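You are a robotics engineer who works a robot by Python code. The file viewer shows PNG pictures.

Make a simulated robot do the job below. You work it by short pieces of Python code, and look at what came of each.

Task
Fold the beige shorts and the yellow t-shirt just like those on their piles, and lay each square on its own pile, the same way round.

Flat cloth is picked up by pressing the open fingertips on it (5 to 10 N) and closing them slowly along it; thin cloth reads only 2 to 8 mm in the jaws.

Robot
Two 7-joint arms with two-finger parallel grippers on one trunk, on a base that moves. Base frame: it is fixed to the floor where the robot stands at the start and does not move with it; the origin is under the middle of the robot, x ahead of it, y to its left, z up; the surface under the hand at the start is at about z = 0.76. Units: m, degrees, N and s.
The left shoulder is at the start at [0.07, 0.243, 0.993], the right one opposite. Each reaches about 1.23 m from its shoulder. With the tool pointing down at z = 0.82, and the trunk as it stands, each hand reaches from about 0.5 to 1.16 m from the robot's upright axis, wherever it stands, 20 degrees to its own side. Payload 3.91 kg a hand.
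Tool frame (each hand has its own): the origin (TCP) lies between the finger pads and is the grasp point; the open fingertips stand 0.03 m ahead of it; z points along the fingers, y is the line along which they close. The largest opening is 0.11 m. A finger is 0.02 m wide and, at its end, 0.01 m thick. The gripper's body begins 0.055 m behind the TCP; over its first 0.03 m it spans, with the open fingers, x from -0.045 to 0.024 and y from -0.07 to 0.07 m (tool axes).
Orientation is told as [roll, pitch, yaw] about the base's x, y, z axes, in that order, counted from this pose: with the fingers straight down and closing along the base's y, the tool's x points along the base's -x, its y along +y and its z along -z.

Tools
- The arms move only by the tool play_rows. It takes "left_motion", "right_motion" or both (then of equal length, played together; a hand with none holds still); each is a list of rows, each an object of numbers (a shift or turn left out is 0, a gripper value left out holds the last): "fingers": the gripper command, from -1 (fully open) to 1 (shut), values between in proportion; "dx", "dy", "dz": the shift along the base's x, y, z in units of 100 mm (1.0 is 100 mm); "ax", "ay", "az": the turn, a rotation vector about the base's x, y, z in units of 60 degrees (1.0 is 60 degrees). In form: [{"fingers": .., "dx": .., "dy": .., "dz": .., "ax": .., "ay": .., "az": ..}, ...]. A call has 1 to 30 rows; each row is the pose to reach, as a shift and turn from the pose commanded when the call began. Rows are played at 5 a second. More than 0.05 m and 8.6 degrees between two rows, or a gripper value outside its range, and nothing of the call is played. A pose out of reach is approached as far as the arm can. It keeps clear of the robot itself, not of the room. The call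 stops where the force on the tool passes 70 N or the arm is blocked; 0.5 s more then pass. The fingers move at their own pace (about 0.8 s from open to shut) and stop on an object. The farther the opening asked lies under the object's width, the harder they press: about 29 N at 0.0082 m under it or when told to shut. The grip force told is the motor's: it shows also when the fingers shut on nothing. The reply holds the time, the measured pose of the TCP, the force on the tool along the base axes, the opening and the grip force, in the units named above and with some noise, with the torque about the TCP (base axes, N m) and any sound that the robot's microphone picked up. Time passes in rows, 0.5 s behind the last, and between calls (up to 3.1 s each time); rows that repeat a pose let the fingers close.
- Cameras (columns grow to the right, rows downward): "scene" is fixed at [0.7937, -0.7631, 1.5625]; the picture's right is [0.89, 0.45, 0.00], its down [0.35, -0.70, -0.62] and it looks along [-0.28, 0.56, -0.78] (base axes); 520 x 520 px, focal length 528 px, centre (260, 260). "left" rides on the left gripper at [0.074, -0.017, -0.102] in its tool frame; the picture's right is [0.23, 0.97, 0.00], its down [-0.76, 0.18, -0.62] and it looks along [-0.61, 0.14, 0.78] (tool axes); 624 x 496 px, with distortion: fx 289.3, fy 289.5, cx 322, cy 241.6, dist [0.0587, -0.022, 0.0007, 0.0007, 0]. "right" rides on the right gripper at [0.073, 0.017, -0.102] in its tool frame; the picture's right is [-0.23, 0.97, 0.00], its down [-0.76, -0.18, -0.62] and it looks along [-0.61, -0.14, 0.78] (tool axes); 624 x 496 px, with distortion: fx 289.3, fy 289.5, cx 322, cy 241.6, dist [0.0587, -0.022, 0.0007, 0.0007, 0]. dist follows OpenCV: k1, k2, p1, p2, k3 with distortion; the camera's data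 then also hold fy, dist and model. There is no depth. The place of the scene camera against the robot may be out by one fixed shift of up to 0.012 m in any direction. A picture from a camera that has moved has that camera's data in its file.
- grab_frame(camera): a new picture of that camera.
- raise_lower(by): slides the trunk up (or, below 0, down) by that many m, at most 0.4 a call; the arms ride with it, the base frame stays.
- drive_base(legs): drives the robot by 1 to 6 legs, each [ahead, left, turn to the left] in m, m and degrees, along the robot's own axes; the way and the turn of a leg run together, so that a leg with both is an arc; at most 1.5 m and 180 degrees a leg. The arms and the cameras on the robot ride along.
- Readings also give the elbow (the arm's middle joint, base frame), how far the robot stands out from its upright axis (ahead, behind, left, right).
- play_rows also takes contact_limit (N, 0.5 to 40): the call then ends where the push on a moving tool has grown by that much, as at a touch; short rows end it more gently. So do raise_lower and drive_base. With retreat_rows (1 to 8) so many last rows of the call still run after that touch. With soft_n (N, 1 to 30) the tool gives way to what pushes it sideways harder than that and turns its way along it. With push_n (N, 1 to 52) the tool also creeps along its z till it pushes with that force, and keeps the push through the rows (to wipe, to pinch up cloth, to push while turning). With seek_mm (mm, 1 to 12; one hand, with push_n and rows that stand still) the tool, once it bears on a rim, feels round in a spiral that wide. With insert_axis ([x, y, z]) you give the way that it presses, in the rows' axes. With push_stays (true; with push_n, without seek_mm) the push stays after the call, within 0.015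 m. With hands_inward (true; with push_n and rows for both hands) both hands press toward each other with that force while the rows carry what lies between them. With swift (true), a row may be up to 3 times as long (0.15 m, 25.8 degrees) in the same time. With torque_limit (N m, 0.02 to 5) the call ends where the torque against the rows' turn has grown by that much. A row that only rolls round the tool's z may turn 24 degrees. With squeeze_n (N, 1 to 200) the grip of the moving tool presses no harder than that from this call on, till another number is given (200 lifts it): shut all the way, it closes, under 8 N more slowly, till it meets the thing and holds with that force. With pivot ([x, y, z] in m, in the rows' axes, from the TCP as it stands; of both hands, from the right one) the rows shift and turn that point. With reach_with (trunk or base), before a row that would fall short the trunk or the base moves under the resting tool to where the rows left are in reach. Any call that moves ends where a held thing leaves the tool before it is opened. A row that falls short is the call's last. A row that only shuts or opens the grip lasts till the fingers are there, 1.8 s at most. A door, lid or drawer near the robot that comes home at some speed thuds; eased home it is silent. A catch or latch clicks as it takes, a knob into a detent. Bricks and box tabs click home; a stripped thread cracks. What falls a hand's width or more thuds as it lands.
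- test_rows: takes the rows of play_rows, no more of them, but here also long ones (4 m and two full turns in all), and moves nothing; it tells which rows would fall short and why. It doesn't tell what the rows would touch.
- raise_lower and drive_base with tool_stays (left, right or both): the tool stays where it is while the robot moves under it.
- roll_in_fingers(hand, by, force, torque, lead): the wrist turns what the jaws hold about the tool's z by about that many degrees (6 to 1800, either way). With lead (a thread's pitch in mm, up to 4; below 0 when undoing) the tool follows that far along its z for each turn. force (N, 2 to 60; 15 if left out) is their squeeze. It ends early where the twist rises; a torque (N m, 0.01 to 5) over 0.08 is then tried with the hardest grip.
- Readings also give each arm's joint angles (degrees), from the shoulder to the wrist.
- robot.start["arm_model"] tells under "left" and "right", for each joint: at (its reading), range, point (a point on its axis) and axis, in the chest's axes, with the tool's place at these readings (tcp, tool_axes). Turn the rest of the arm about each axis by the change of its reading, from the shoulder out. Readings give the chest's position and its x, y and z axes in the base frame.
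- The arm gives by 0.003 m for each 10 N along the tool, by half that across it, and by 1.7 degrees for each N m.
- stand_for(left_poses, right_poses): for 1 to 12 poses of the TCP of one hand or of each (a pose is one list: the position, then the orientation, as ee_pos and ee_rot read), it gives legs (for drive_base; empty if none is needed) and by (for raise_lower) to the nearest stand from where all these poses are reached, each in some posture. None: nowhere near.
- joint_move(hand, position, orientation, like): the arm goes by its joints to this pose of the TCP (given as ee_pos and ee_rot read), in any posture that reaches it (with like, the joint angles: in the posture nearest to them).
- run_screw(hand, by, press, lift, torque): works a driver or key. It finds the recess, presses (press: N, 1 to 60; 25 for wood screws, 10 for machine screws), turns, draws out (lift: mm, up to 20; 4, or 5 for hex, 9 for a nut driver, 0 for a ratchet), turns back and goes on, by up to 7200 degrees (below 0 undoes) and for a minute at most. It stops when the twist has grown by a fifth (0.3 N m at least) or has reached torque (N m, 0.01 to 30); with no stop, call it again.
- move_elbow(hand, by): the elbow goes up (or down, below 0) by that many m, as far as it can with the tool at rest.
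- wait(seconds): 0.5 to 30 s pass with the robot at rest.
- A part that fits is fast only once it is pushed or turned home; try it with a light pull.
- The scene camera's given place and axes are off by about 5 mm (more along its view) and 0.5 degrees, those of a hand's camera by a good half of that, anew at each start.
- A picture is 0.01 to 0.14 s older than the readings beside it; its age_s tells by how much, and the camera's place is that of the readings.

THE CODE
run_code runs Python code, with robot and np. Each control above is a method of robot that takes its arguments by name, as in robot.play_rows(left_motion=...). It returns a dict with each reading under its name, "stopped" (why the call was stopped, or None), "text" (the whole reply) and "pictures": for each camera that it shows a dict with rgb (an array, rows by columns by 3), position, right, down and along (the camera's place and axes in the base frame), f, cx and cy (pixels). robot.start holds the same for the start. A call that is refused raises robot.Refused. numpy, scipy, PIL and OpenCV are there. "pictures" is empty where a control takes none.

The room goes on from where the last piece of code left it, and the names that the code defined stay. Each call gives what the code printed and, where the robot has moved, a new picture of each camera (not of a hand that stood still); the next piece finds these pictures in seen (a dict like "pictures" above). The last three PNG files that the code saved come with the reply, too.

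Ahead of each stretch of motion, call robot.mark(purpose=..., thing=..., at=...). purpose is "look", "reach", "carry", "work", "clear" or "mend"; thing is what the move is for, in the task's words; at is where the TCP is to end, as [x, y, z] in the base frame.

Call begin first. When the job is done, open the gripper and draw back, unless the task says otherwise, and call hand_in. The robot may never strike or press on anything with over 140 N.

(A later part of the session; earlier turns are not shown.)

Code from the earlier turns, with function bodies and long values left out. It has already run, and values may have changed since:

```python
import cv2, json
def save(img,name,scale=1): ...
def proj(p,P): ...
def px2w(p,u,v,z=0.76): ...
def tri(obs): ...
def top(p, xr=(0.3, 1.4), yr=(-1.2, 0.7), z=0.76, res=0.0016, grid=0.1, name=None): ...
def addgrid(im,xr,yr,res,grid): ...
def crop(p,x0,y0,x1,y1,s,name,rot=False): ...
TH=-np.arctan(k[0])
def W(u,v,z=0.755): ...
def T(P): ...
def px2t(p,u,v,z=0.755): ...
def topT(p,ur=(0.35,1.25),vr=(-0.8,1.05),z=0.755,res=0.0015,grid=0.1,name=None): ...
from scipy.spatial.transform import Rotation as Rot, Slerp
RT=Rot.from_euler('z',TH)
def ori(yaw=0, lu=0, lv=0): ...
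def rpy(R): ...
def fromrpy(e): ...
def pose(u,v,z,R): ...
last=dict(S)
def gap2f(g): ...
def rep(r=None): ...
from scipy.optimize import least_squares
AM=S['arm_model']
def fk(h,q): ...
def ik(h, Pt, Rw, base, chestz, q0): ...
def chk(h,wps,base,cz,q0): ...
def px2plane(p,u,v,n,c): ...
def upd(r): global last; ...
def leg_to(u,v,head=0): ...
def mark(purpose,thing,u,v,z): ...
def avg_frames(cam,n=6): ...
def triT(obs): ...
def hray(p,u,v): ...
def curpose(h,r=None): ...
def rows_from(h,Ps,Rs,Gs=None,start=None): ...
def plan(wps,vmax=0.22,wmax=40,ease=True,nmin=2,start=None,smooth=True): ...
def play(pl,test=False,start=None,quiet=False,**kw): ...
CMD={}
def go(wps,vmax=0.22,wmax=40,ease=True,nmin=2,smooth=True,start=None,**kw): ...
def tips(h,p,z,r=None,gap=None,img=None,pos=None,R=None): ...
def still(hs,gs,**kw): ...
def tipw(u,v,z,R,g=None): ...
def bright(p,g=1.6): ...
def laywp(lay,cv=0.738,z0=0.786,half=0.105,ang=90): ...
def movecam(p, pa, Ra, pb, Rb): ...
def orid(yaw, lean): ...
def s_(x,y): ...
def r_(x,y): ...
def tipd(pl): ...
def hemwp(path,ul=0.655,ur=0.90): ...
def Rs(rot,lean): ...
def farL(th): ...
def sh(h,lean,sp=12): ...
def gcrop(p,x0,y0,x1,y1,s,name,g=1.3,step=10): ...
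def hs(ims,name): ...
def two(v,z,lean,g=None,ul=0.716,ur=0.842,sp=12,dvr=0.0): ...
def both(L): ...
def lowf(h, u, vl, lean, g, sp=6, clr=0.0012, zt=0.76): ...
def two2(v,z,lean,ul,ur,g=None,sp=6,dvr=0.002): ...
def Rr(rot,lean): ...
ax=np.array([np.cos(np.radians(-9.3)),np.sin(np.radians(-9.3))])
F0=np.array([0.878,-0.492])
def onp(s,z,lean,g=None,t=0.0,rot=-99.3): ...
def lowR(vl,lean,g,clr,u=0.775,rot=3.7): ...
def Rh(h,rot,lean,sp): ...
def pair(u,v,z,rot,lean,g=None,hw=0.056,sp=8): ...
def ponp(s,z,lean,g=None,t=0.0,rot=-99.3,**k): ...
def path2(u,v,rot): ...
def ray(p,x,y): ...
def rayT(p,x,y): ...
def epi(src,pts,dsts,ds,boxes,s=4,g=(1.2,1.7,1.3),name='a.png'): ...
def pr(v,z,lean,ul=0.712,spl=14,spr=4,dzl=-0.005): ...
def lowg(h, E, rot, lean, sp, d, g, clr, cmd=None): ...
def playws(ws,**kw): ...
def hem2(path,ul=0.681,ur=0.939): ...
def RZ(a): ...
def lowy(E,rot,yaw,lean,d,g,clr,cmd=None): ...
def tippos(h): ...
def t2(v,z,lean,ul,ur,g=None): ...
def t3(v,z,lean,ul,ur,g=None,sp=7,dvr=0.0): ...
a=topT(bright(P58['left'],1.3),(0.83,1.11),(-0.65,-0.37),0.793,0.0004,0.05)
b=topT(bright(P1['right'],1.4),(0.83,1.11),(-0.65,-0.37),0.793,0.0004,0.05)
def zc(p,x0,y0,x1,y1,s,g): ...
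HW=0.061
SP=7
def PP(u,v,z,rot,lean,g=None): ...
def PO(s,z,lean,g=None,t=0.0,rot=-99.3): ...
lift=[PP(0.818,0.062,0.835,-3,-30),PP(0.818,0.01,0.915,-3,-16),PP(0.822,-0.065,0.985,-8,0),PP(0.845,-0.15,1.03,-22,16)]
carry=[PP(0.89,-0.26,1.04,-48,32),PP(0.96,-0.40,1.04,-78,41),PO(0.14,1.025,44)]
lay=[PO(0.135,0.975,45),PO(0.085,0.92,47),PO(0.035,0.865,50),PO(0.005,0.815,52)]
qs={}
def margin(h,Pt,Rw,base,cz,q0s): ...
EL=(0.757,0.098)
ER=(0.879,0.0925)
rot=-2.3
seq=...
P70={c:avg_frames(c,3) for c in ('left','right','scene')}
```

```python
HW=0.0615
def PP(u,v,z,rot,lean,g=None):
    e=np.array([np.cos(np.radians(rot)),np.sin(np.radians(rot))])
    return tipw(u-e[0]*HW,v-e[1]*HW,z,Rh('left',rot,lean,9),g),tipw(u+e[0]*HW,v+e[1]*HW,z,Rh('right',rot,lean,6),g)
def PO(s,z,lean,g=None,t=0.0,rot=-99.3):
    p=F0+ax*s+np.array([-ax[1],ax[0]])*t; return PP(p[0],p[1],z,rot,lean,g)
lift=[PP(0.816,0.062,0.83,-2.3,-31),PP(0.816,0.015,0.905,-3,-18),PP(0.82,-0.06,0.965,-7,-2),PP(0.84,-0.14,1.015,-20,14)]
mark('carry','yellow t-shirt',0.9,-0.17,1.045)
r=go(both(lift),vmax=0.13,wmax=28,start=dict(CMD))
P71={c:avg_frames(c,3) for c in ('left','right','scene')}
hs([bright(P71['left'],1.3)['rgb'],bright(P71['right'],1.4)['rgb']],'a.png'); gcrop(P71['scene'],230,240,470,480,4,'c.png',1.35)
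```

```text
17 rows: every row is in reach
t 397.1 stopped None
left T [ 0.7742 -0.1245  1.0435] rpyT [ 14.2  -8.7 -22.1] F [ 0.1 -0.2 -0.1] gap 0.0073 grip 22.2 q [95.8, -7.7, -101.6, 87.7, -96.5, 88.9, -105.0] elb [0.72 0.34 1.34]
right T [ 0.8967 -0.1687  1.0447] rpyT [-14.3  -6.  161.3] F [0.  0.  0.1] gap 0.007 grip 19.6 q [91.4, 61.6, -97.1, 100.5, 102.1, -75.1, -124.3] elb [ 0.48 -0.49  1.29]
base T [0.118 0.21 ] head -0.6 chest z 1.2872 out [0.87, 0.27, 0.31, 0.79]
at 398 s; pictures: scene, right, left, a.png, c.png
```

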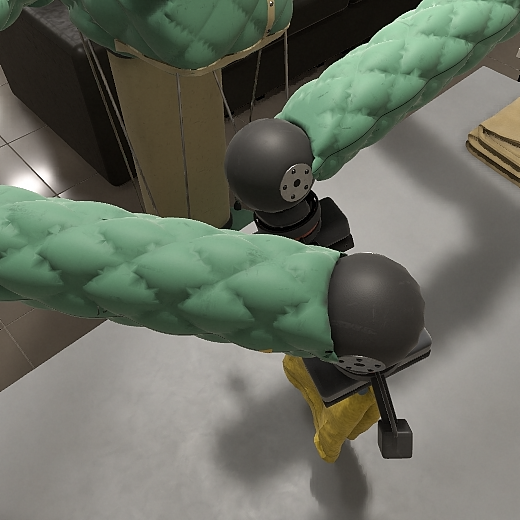

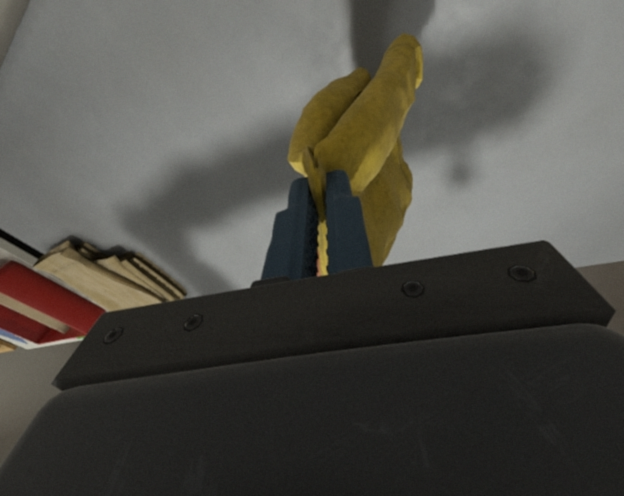

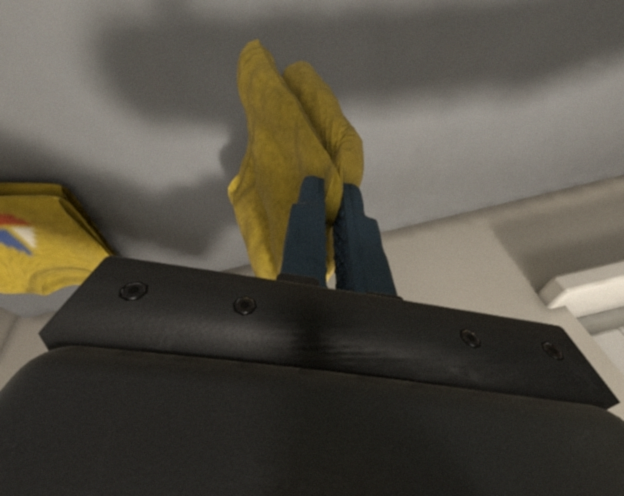

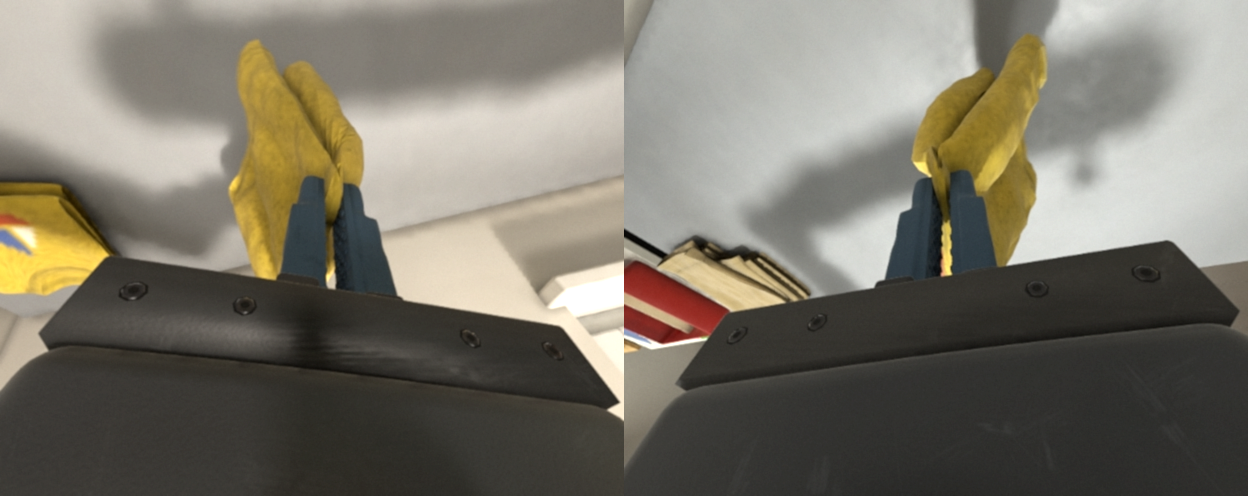

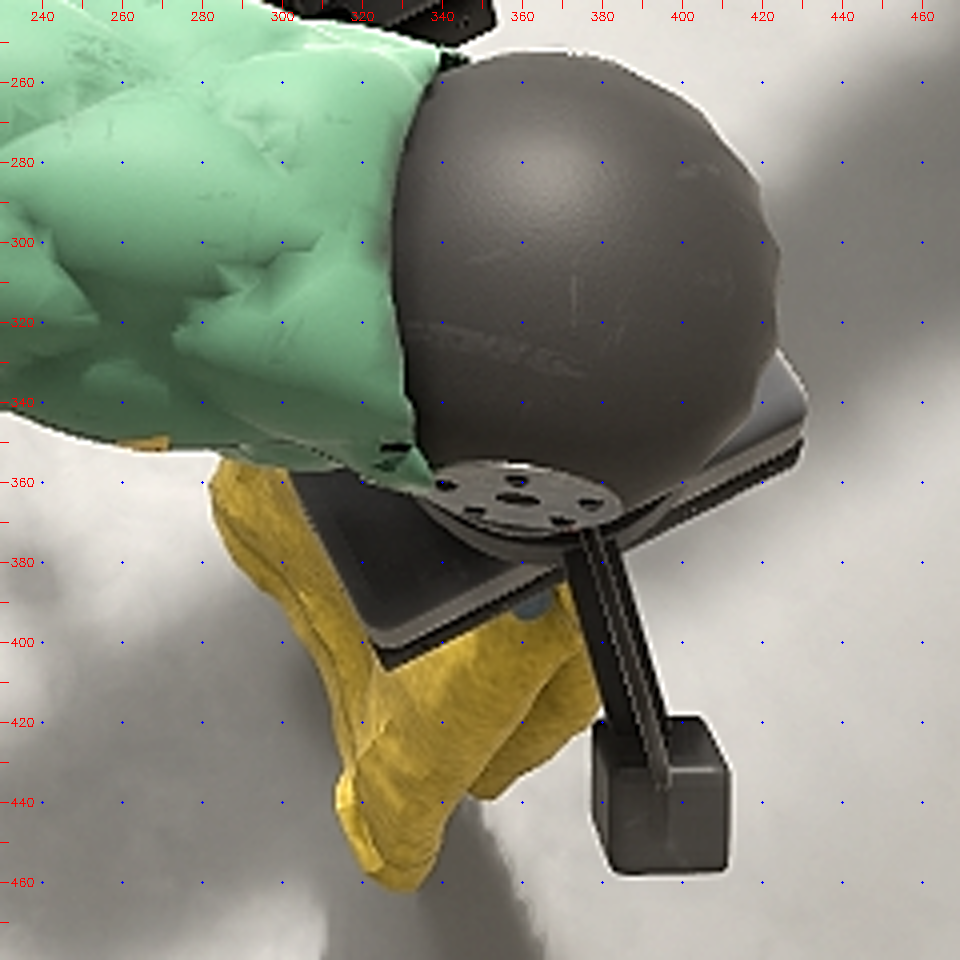

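```python
mark('carry','yellow t-shirt',0.897,-0.169,1.045)
r=upd(robot.drive_base(legs=[[0.028,-0.033,-36.4]],tool_stays='both')); rep(); print(r['text'][:300])
print(tippos('left'),tippos('right'),np.linalg.norm(tippos('left')-tippos('right')))
for h in CMD: CMD[h]=curpose(h)
carry=[PP(0.885,-0.25,1.03,-46,33),PP(0.94,-0.39,1.03,-76,48),PO(0.11,1.02,56)]
lay=[PO(0.11,0.96,56),PO(0.075,0.915,55),PO(0.04,0.865,54),PO(0.012,0.815,53)]
play(plan(both(carry+lay),0.15,30,start=dict(CMD)),test=True,start=dict(CMD))
b=last['robot x, y, heading']; base=(*T([b[0],b[1],0])[:2],b[2]-np.degrees(TH))
for h,i in (('left',0),('right',1)): chk(h,[(w[i][0],w[i][1]) for w in carry+lay],base,last['chest position'][2],last[h+'_joint angles'])
```

```text
t 404.2 stopped None
left T [ 0.7742 -0.1241  1.0435] rpyT [ 14.2  -8.7 -22.5] F [-0.3 -0.  -0.5] gap 0.0073 grip 22.8 q [99.8, 39.0, -107.9, 116.8, -97.3, 90.7, -87.1] elb [0.88 0.31 1.35]
right T [ 0.8963 -0.1684  1.0442] rpyT [-14.1  -5.9 161.5] F [-0.2  0.  -0.1] gap 0.007 grip 20.2 q [90.1, 10.3, -95.6, 78.2, 104.5, -77.4, -131.8] elb [ 0.44 -0.44  1.28]
base T [0.137 0.171] head -36.6 chest z 1.2875 out [0.93, 0.27, 0.65, 0.38]
time_s: 404.2
left_ee_pos: [0.6806, -0.3893, 1.0435]
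left_ee_rot: [14.2, -8.7, -43.2]
left_force: [-0.3, 0.1, -0.5]
left_moment: [-0.09, -0.06, 0.02]
left_finger_gap: 0.0073
left_gripper_force: 22.8
left_joint angles: [99.8, 39.0, -107.9, 116.8, -97.3, 90.7, -87.1]
left_elbow: [0.928, -0.019, 1.352]
[ 0.7811 -0.119   1.0148] [ 0.8958 -0.1606  1.0153] 0.12201188466702743
26 rows: every row is in reach
   left [ 0.83 -0.21  1.05] [ 103   25 -115  103 -104   95 -116] err 0.0 0.0 [0.86 0.19 1.39]
   left [ 0.9  -0.33  1.05] [ 104   15 -123   90 -121   82 -141] err 0.0 0.0 [0.82 0.11 1.4 ]
   left [ 0.97 -0.44  1.04] [ 101   10 -127   75 -133   60 -157] err 0.0 0.0 [0.81 0.06 1.37]
   left [ 0.97 -0.44  0.98] [  97    9 -128   73 -136   59 -154] err 0.0 0.0 [0.8  0.04 1.34]
   left [ 0.94 -0.43  0.93] [  95    8 -129   75 -139   61 -150] err 0.0 0.0 [0.8  0.04 1.31]
   left [ 0.9  -0.43  0.88] [  92    7 -130   76 -141   62 -146] err 0.0 0.0 [0.8  0.03 1.29]
   left [ 0.88 -0.42  0.83] [  89    5 -130   75 -143   63 -143] err 0.0 0.0 [0.79 0.02 1.25]
   right [ 0.92 -0.31  1.06] [  84   21  -89   74  108  -62 -125] err 0.0 0.0 [ 0.37 -0.5   1.24]
   right [ 0.93 -0.46  1.05] [  81   29  -88   73  100  -40 -108] err 0.0 0.0 [ 0.3  -0.54  1.22]
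   right [ 0.95 -0.57  1.04] [ 79  30 -87  68  76 -28 -78] err 0.0 0.0 [ 0.3  -0.54  1.2 ]
   right [ 0.95 -0.57  0.98] [ 75  28 -88  65  75 -25 -80] err 0.0 0.0 [ 0.3  -0.53  1.17]
   right [ 0.92 -0.56  0.93] [ 72  31 -88  69  70 -23 -76] err 0.0 0.0 [ 0.27 -0.54  1.15]
   right [ 0.88 -0.56  0.88] [ 69  34 -88  72  65 -22 -72] err 0.0 0.0 [ 0.25 -0.54  1.13]
   right [ 0.86 -0.55  0.83] [ 66  35 -88  73  62 -20 -71] err 0.0 0.0 [ 0.23 -0.54  1.1 ]
at 404 s; pictures: scene
```

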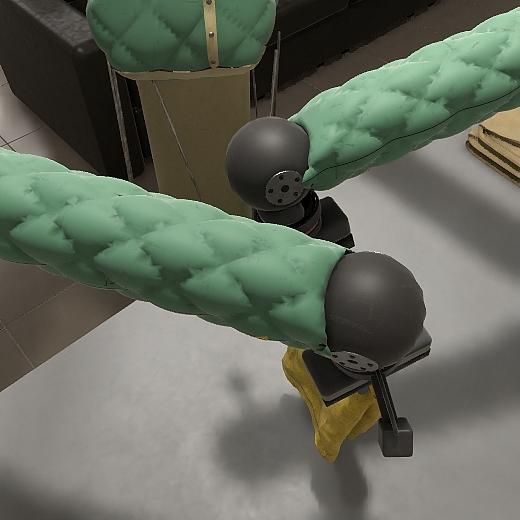

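```python
mark('carry','yellow t-shirt',0.952,-0.568,1.037)
r=go(both(carry),vmax=0.15,wmax=28,start=dict(CMD))
P72={c:avg_frames(c,2) for c in ('left','right')}
hs([bright(P72['left'],1.3)['rgb'],bright(P72['right'],1.4)['rgb']],'a.png')
```

```text
18 rows: every row is in reach
t 409.3 stopped None
left T [ 0.9722 -0.4416  1.036 ] rpyT [  56.5   -4.9 -106.9] F [-0.   0.1 -0.2] gap 0.007 grip 21.9 q [101.5, 12.1, -124.4, 77.8, -135.6, 62.7, -156.9] elb [0.81 0.07 1.37]
right T [ 0.9503 -0.5718  1.0362] rpyT [-56.2  -3.3  85.9] F [0.6 0.6 0.1] gap 0.0066 grip 19.3 q [83.7, 30.5, -94.1, 70.3, 76.1, -25.1, -73.2] elb [ 0.29 -0.55  1.23]
base T [0.137 0.171] head -36.6 chest z 1.2864 out [1.13, 0.27, 0.42, 0.57]
at 409 s; pictures: scene, right, left, a.png
```

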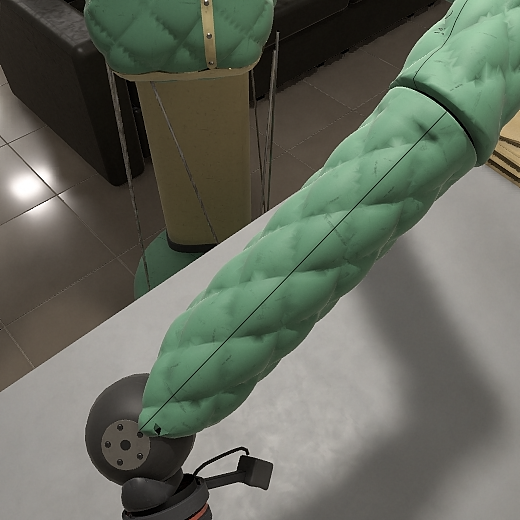

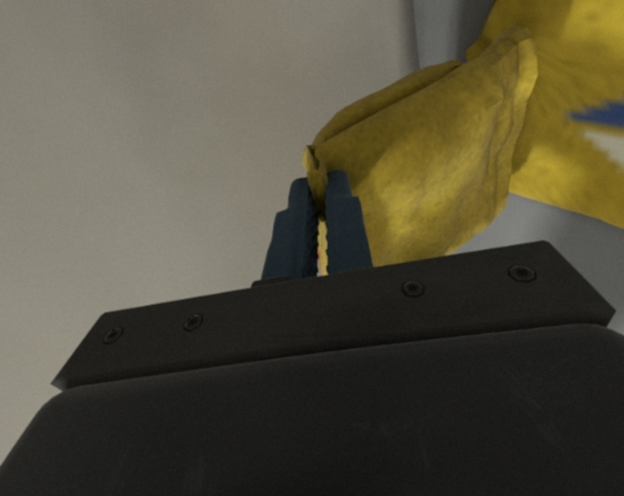

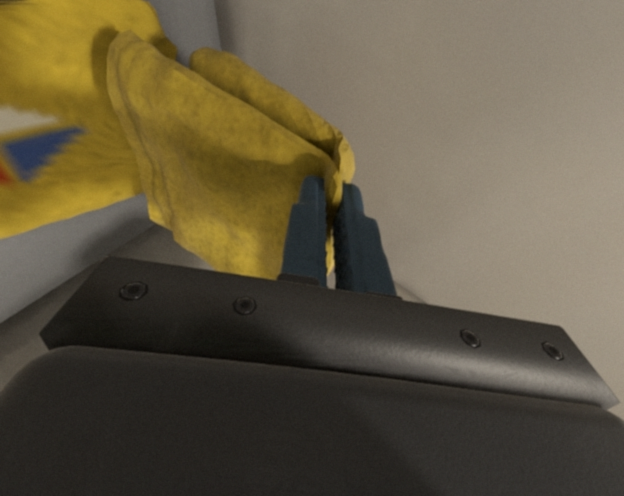

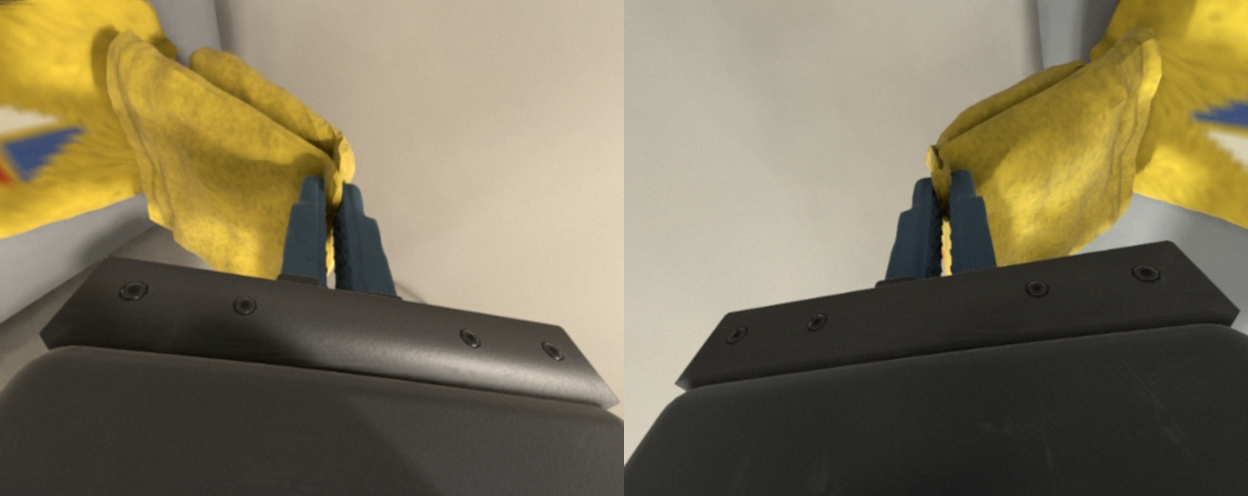

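```python
P72={c:avg_frames(c,6) for c in ('left','right')}; L,R_=P72['left'],P72['right']
gcrop(L,60,10,370,290,4,'a.png',1.5); gcrop(R_,290,0,600,290,4,'b.png',1.8)
def ST(X): 
    d=np.array(X[:2])-F0; return np.round([d@ax, d@np.array([-ax[1],ax[0]]), X[2]],3)
for nm,a,b in [('left hem corner',(124,32),(497,215)),('right hem corner',(150,218),(528,40))]:
    X,e=triT([(L,*a),(R_,*b)]); print(nm,X,ST(X),e)
print([ST(T(np.array(P72[c]['position']))) for c in ('left','right')])
for nm,p,pts in (('L',L,[(124,32),(110,80),(135,160),(150,218),(198,50),(340,135)]),('R',R_,[(528,40),(535,75),(515,150),(497,215),(462,62),(310,148)])):
    for xy in pts:
        c,d=rayT(p,*xy); s0=ST(c); s1=ST(c+d); 
        print(nm,xy,[ST(c+d*((t-s0[1])/(s1[1]-s0[1]))).tolist() for t in (0.075,0,-0.075)])
```

```text
left hem corner [ 1.0039 -0.4375  0.8404] [0.115 0.074 0.84 ] [[-13.8, -1.0], [-8.7, -0.8]]
right hem corner [ 0.9705 -0.5883  0.8495] [ 0.107 -0.08   0.85 ] [[4.9, -0.6], [8.2, -0.7]]
[array([1.000e-03, 1.540e-01, 1.072e+00]), array([-0.003, -0.151,  1.075])]
L (124, 32) [[0.121, 0.075, 0.846], [0.236, 0.0, 0.63], [0.35, -0.075, 0.415]]
L (110, 80) [[0.078, 0.075, 0.903], [0.152, -0.0, 0.742], [0.226, -0.075, 0.581]]
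L (135, 160) [[0.05, 0.075, 0.966], [0.096, 0.0, 0.866], [0.143, -0.075, 0.765]]
L (150, 218) [[0.035, 0.075, 0.997], [0.068, 0.0, 0.925], [0.101, -0.075, 0.853]]
L (198, 50) [[0.149, 0.075, 0.88], [0.291, -0.0, 0.698], [0.432, -0.075, 0.515]]
L (340, 135) [[0.147, 0.075, 1.002], [0.286, -0.0, 0.936], [0.424, -0.075, 0.869]]
R (528, 40) [[0.361, 0.075, 0.363], [0.24, -0.0, 0.599], [0.119, -0.075, 0.835]]
R (535, 75) [[0.259, 0.075, 0.514], [0.172, 0.0, 0.7], [0.085, -0.075, 0.886]]
R (515, 150) [[0.161, 0.075, 0.723], [0.107, 0.0, 0.84], [0.052, -0.075, 0.956]]
R (497, 215) [[0.109, 0.075, 0.836], [0.072, 0.0, 0.915], [0.034, -0.075, 0.994]]
R (462, 62) [[0.416, 0.075, 0.485], [0.277, 0.0, 0.68], [0.138, -0.075, 0.876]]
R (310, 148) [[0.417, 0.075, 0.866], [0.277, 0.0, 0.935], [0.138, -0.075, 1.004]]
at 409 s; pictures: a.png, b.png
```

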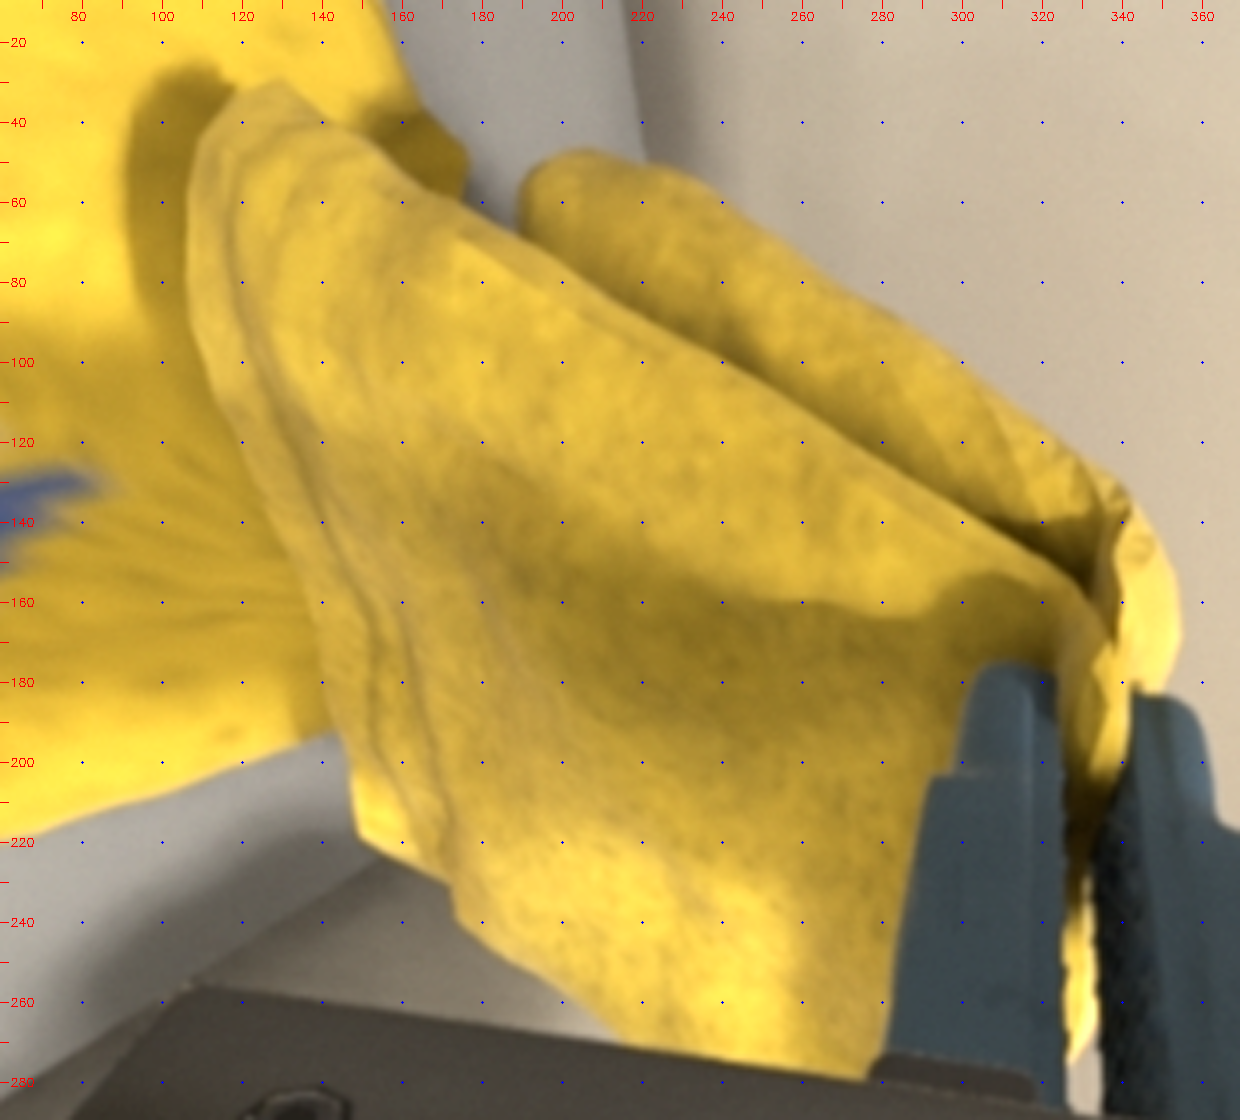

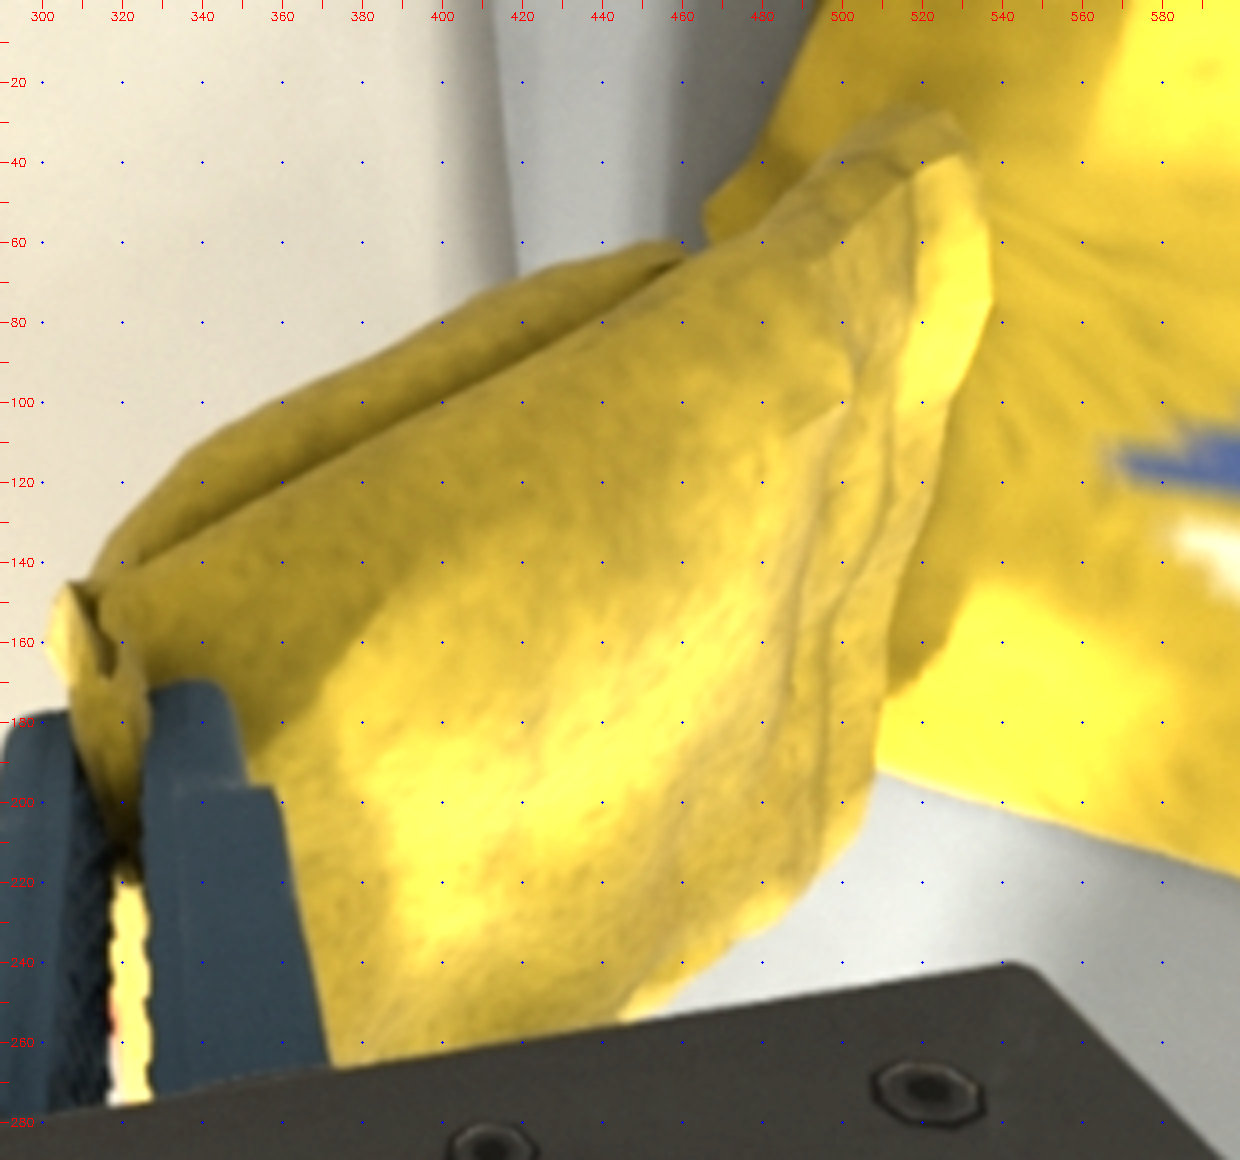

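```python
X,e=triT([(L,86,130),(R_,566,114)]); print('sail top',X,ST(X),e)
for xy in [(176,52),(155,0),(143,192),(60,219)]: print('L',xy,ST(px2t(L,*xy,0.793)))
for xy in [(465,52),(494,0),(509,192),(600,219)]: print('R',xy,ST(px2t(R_,*xy,0.793)))
for p,xy in [(L,(222,45)),(L,(218,10)),(R_,(419,68)),(R_,(412,0))]: print('table far edge',np.round(px2t(p,*xy,0.76),3))
for xy in [(150,232),(60,285),(0,325)]: print('table right edge',np.round(px2t(L,*xy,0.76),3))
lay1=[PO(0.175,1.005,58),PO(0.20,0.975,59),PO(0.198,0.953,59)]
lay2=[PO(0.135,0.947,58),PO(0.082,0.917,56),PO(0.04,0.87,54),PO(0.014,0.817,53)]
play(plan(both(lay1+lay2),0.1,30,start=dict(CMD)),test=True,start=dict(CMD))
b=last['robot x, y, heading']; base=(*T([b[0],b[1],0])[:2],b[2]-np.degrees(TH))
for h,i in (('left',0),('right',1)): chk(h,[(w[i][0],w[i][1]) for w in lay1+lay2],base,last['chest position'][2],last[h+'_joint angles'])
```

```text
sail top [ 0.9725 -0.5192  0.7942] [ 0.098 -0.012  0.794] [[-0.3, 0.0], [-0.3, -0.0]]
L (176, 52) [0.193 0.039 0.793]
L (155, 0) [0.18  0.077 0.793]
L (143, 192) [ 0.129 -0.096  0.793]
L (60, 219) [ 0.051 -0.089  0.793]
R (465, 52) [ 0.195 -0.051  0.793]
R (494, 0) [ 0.174 -0.088  0.793]
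R (509, 192) [0.124 0.079 0.793]
R (600, 219) [0.045 0.073 0.793]
table far edge [ 1.155 -0.509  0.76 ]
table far edge [ 1.156 -0.476  0.76 ]
table far edge [ 1.15  -0.557  0.76 ]
table far edge [ 1.15  -0.624  0.76 ]
table right edge [ 0.982 -0.707  0.76 ]
table right edge [ 0.869 -0.701  0.76 ]
table right edge [ 0.807 -0.702  0.76 ]
21 rows: every row is in reach
   left [ 1.04 -0.45  1.02] [  97    9 -125   65 -136   56 -161] err 0.0 0.0 [0.81 0.05 1.33]
   left [ 1.06 -0.45  0.99] [  94    8 -126   60 -137   53 -162] err 0.0 0.0 [0.8  0.04 1.3 ]
   left [ 1.06 -0.45  0.97] [  92    8 -127   59 -139   52 -160] err 0.0 0.0 [0.8  0.04 1.29]
   left [ 1.   -0.44  0.96] [  94    9 -127   69 -140   58 -155] err 0.0 0.0 [0.81 0.05 1.31]
   left [ 0.95 -0.44  0.93] [  93    9 -126   74 -141   62 -151] err 0.0 0.0 [0.81 0.04 1.3 ]
   left [ 0.9  -0.43  0.89] [  91    8 -127   76 -142   64 -148] err 0.0 0.0 [0.8  0.04 1.28]
   left [ 0.88 -0.43  0.83] [  87    7 -128   75 -144   64 -145] err 0.0 0.0 [0.79 0.03 1.24]
   right [ 1.02 -0.58  1.02] [ 79  21 -88  53  88 -24 -92] err 0.0 0.0 [ 0.36 -0.5   1.19]
   right [ 1.04 -0.58  0.99] [  76   16  -84   44   93  -24 -102] err 0.0 0.0 [ 0.39 -0.47  1.16]
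   right [ 1.04 -0.58  0.97] [  74   16  -83   43   93  -23 -104] err 0.0 0.0 [ 0.39 -0.46  1.15]
   right [ 0.98 -0.57  0.96] [ 74  25 -86  60  79 -22 -85] err 0.0 0.0 [ 0.33 -0.51  1.15]
   right [ 0.92 -0.57  0.93] [ 72  31 -86  68  70 -23 -77] err 0.0 0.0 [ 0.28 -0.54  1.14]
   right [ 0.88 -0.56  0.89] [ 68  34 -87  72  65 -23 -73] err 0.0 0.0 [ 0.24 -0.54  1.12]
   right [ 0.86 -0.55  0.83] [ 65  35 -87  73  62 -21 -72] err 0.0 0.0 [ 0.23 -0.54  1.1 ]
at 409 s; pictures: scene
```

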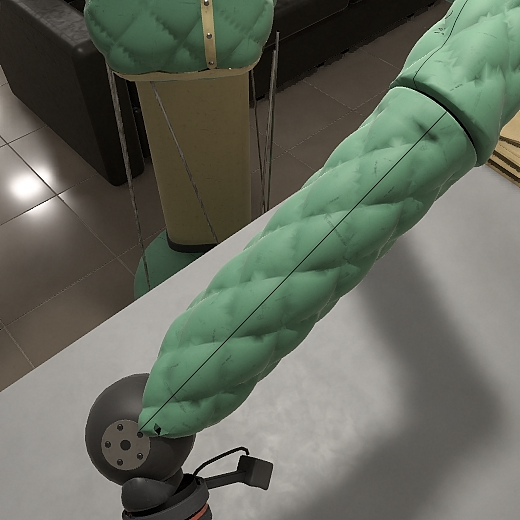

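```python
tt=-0.004
lay1=[PO(0.175,1.008,58,t=tt),PO(0.203,0.98,59,t=tt),PO(0.20,0.952,59,t=tt),PO(0.15,0.946,58,t=tt),PO(0.105,0.93,57,t=tt)]
mark('carry','yellow t-shirt',0.947,-0.574,0.946)
r=go(both(lay1),vmax=0.07,wmax=28,start=dict(CMD))
P73={c:avg_frames(c,3) for c in ('left','right')}
hs([bright(P73['left'],1.4)['rgb'][:340],bright(P73['right'],1.6)['rgb'][:340]],'a.png')
```

```text
19 rows: every row is in reach
t 413.8 stopped None
left T [ 0.967  -0.4448  0.9458] rpyT [  57.3   -5.  -107. ] F [0.2 0.2 0. ] gap 0.007 grip 21.2 q [95.5, 9.6, -126.8, 74.0, -141.2, 61.3, -151.6] elb [0.8  0.05 1.32]
right T [ 0.9442 -0.5737  0.9463] rpyT [-57.5  -3.3  86. ] F [1.  0.3 0.3] gap 0.0066 grip 19.3 q [77.3, 29.5, -93.4, 67.2, 72.4, -19.2, -73.9] elb [ 0.29 -0.54  1.18]
base T [0.137 0.171] head -36.6 chest z 1.2874 out [1.12, 0.27, 0.4, 0.56]
at 414 s; pictures: scene, right, left, a.png
```

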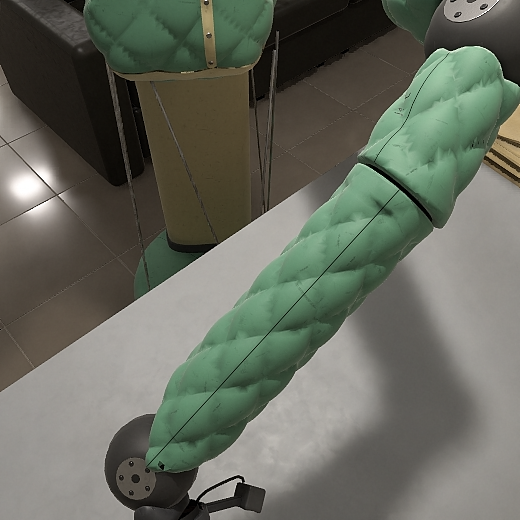

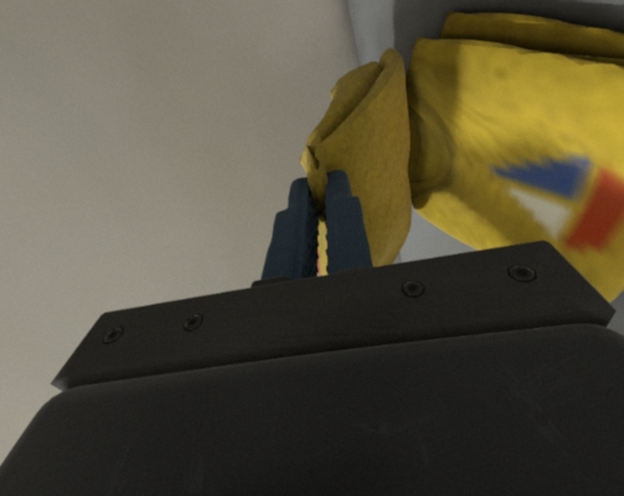

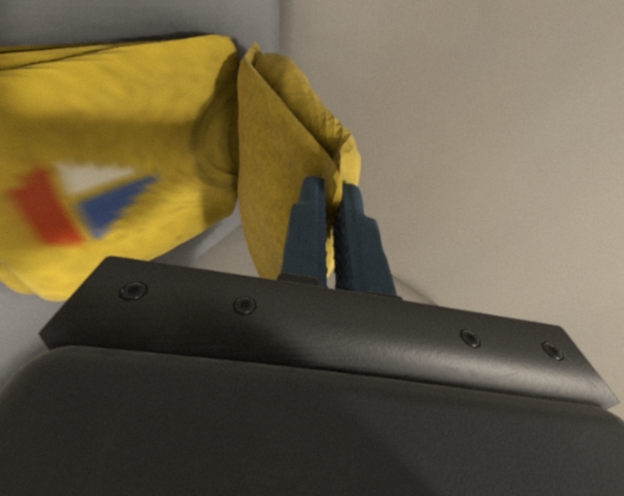

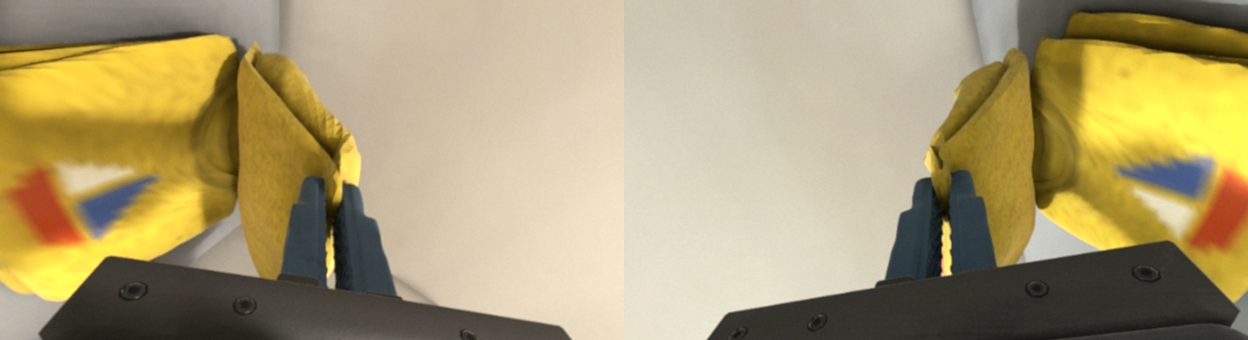

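```python
lay2=[PO(0.065,0.90,56,t=tt),PO(0.032,0.858,54,t=tt),PO(0.013,0.815,53,t=tt)]
mark('carry','yellow t-shirt',0.856,-0.559,0.833)
r=go(both(lay2),vmax=0.08,wmax=28,start=dict(CMD))
P74={c:avg_frames(c,5) for c in ('left','right')}
hs([bright(P74['left'],1.3)['rgb'][:340],bright(P74['right'],1.5)['rgb'][:340]],'a.png')
hs([topT(bright(P74[c],1.4),(0.83,1.11),(-0.65,-0.37),0.81,0.0004,0.05) for c in ('left','right')],'b.png')
```

```text
11 rows: every row is in reach
t 416.4 stopped None
left T [ 0.8769 -0.4298  0.8332] rpyT [  53.5   -5.5 -106.4] F [ 0.5 -0.2  0.2] gap 0.007 grip 22.4 q [88.6, 7.2, -127.5, 77.4, -144.8, 65.2, -143.8] elb [0.79 0.03 1.25]
right T [ 0.8544 -0.56    0.8334] rpyT [-53.4  -3.9  85.7] F [0.8 0.4 1.2] gap 0.0066 grip 19.0 q [69.7, 35.6, -93.3, 74.8, 59.6, -18.4, -64.7] elb [ 0.22 -0.55  1.13]
base T [0.137 0.171] head -36.6 chest z 1.2869 out [1.04, 0.27, 0.37, 0.62]
at 416 s; pictures: scene, right, left, a.png, b.png
```

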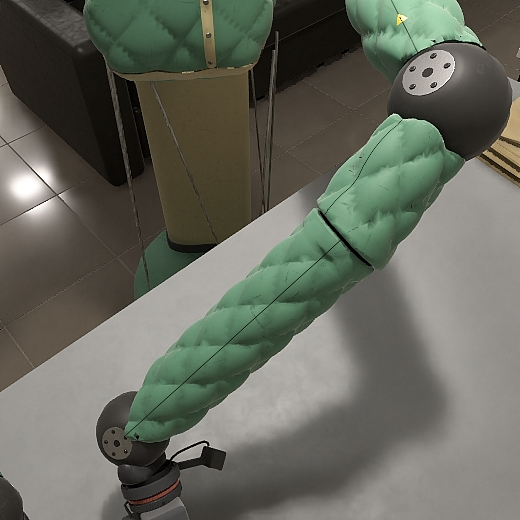

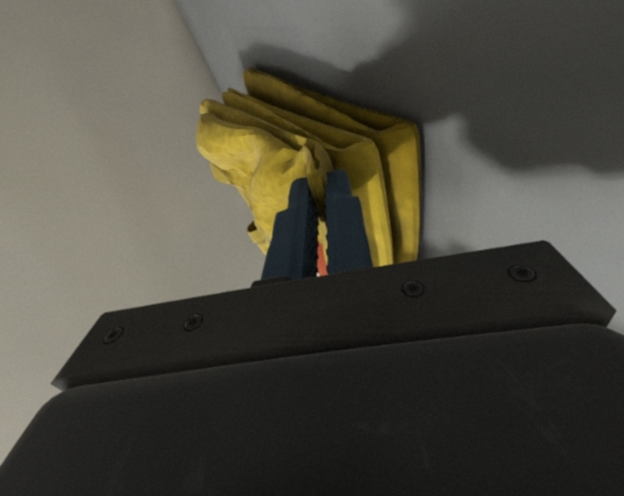

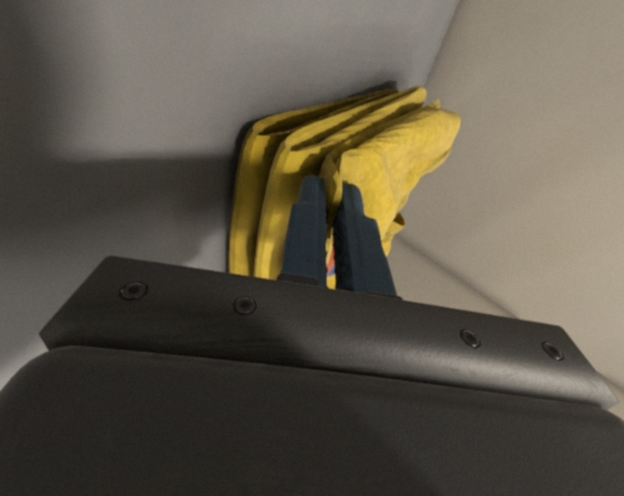

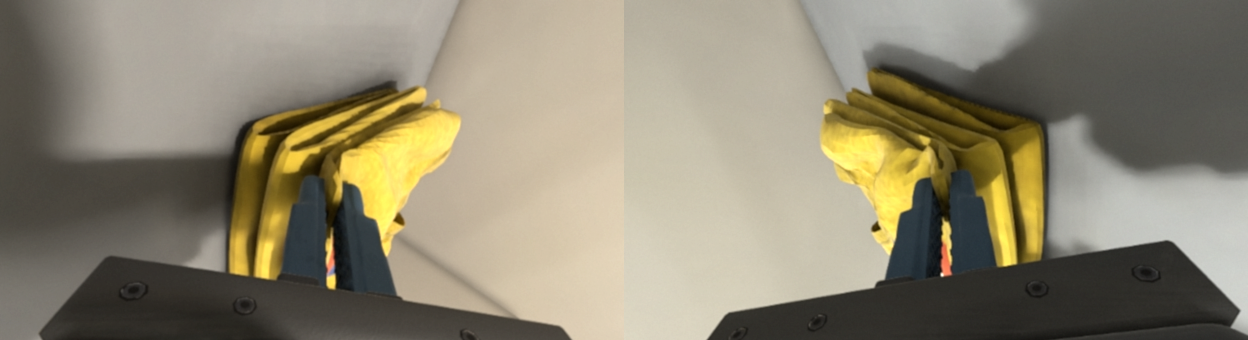

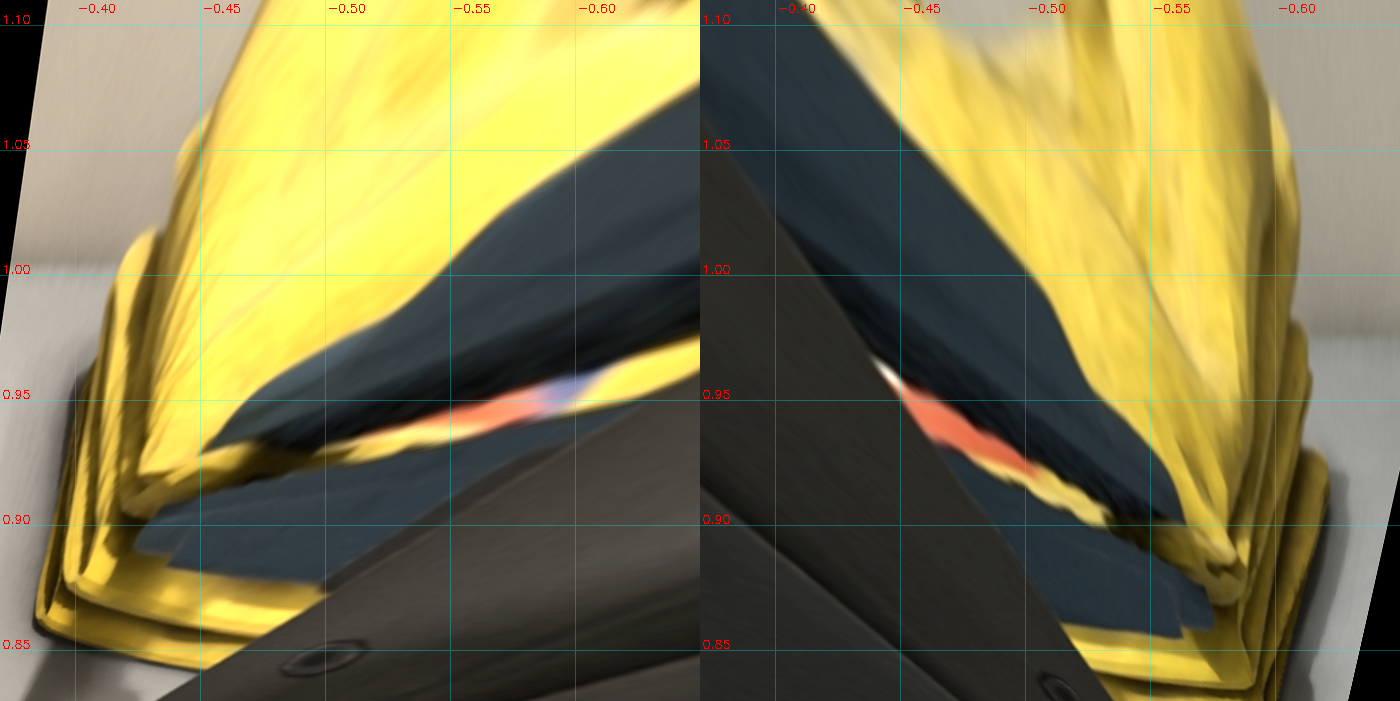

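```python
L,R_=P74['left'],P74['right']
gcrop(L,220,70,480,290,4,'a.png',1.4); gcrop(R_,180,55,440,290,4,'b.png',1.7)
for nm,p,xy,zs in [('pile sh L',L,(424,90),(0.79,)),('hem L',L,(438,101),(0.797,0.803)),('shoulder L',L,(459,116),(0.815,0.825)),('pile sh R',R_,(226,92),(0.79,)),('hem R',R_,(204,101),(0.797,0.803)),('pile fold L',L,(284,143),(0.787,)),('pile fold R',R_,(372,142),(0.787,)),('my fold L',L,(330,153),(0.815,)),('my fold R',R_,(318,142),(0.815,))]:
    print(nm,[ST(px2t(p,*xy,z)).tolist() for z in zs])
```

```text
pile sh L [[0.183, 0.073, 0.79]]
hem L [[0.217, 0.06, 0.797], [0.193, 0.067, 0.803]]
shoulder L [[0.256, 0.045, 0.815], [0.196, 0.063, 0.825]]
pile sh R [[0.169, -0.089, 0.79]]
hem R [[0.223, -0.077, 0.797], [0.199, -0.083, 0.803]]
pile fold L [[0.012, 0.072, 0.787]]
pile fold R [[0.001, -0.086, 0.787]]
my fold L [[0.01, 0.083, 0.815]]
my fold R [[0.003, -0.1, 0.815]]
at 416 s; pictures: a.png, b.png
```

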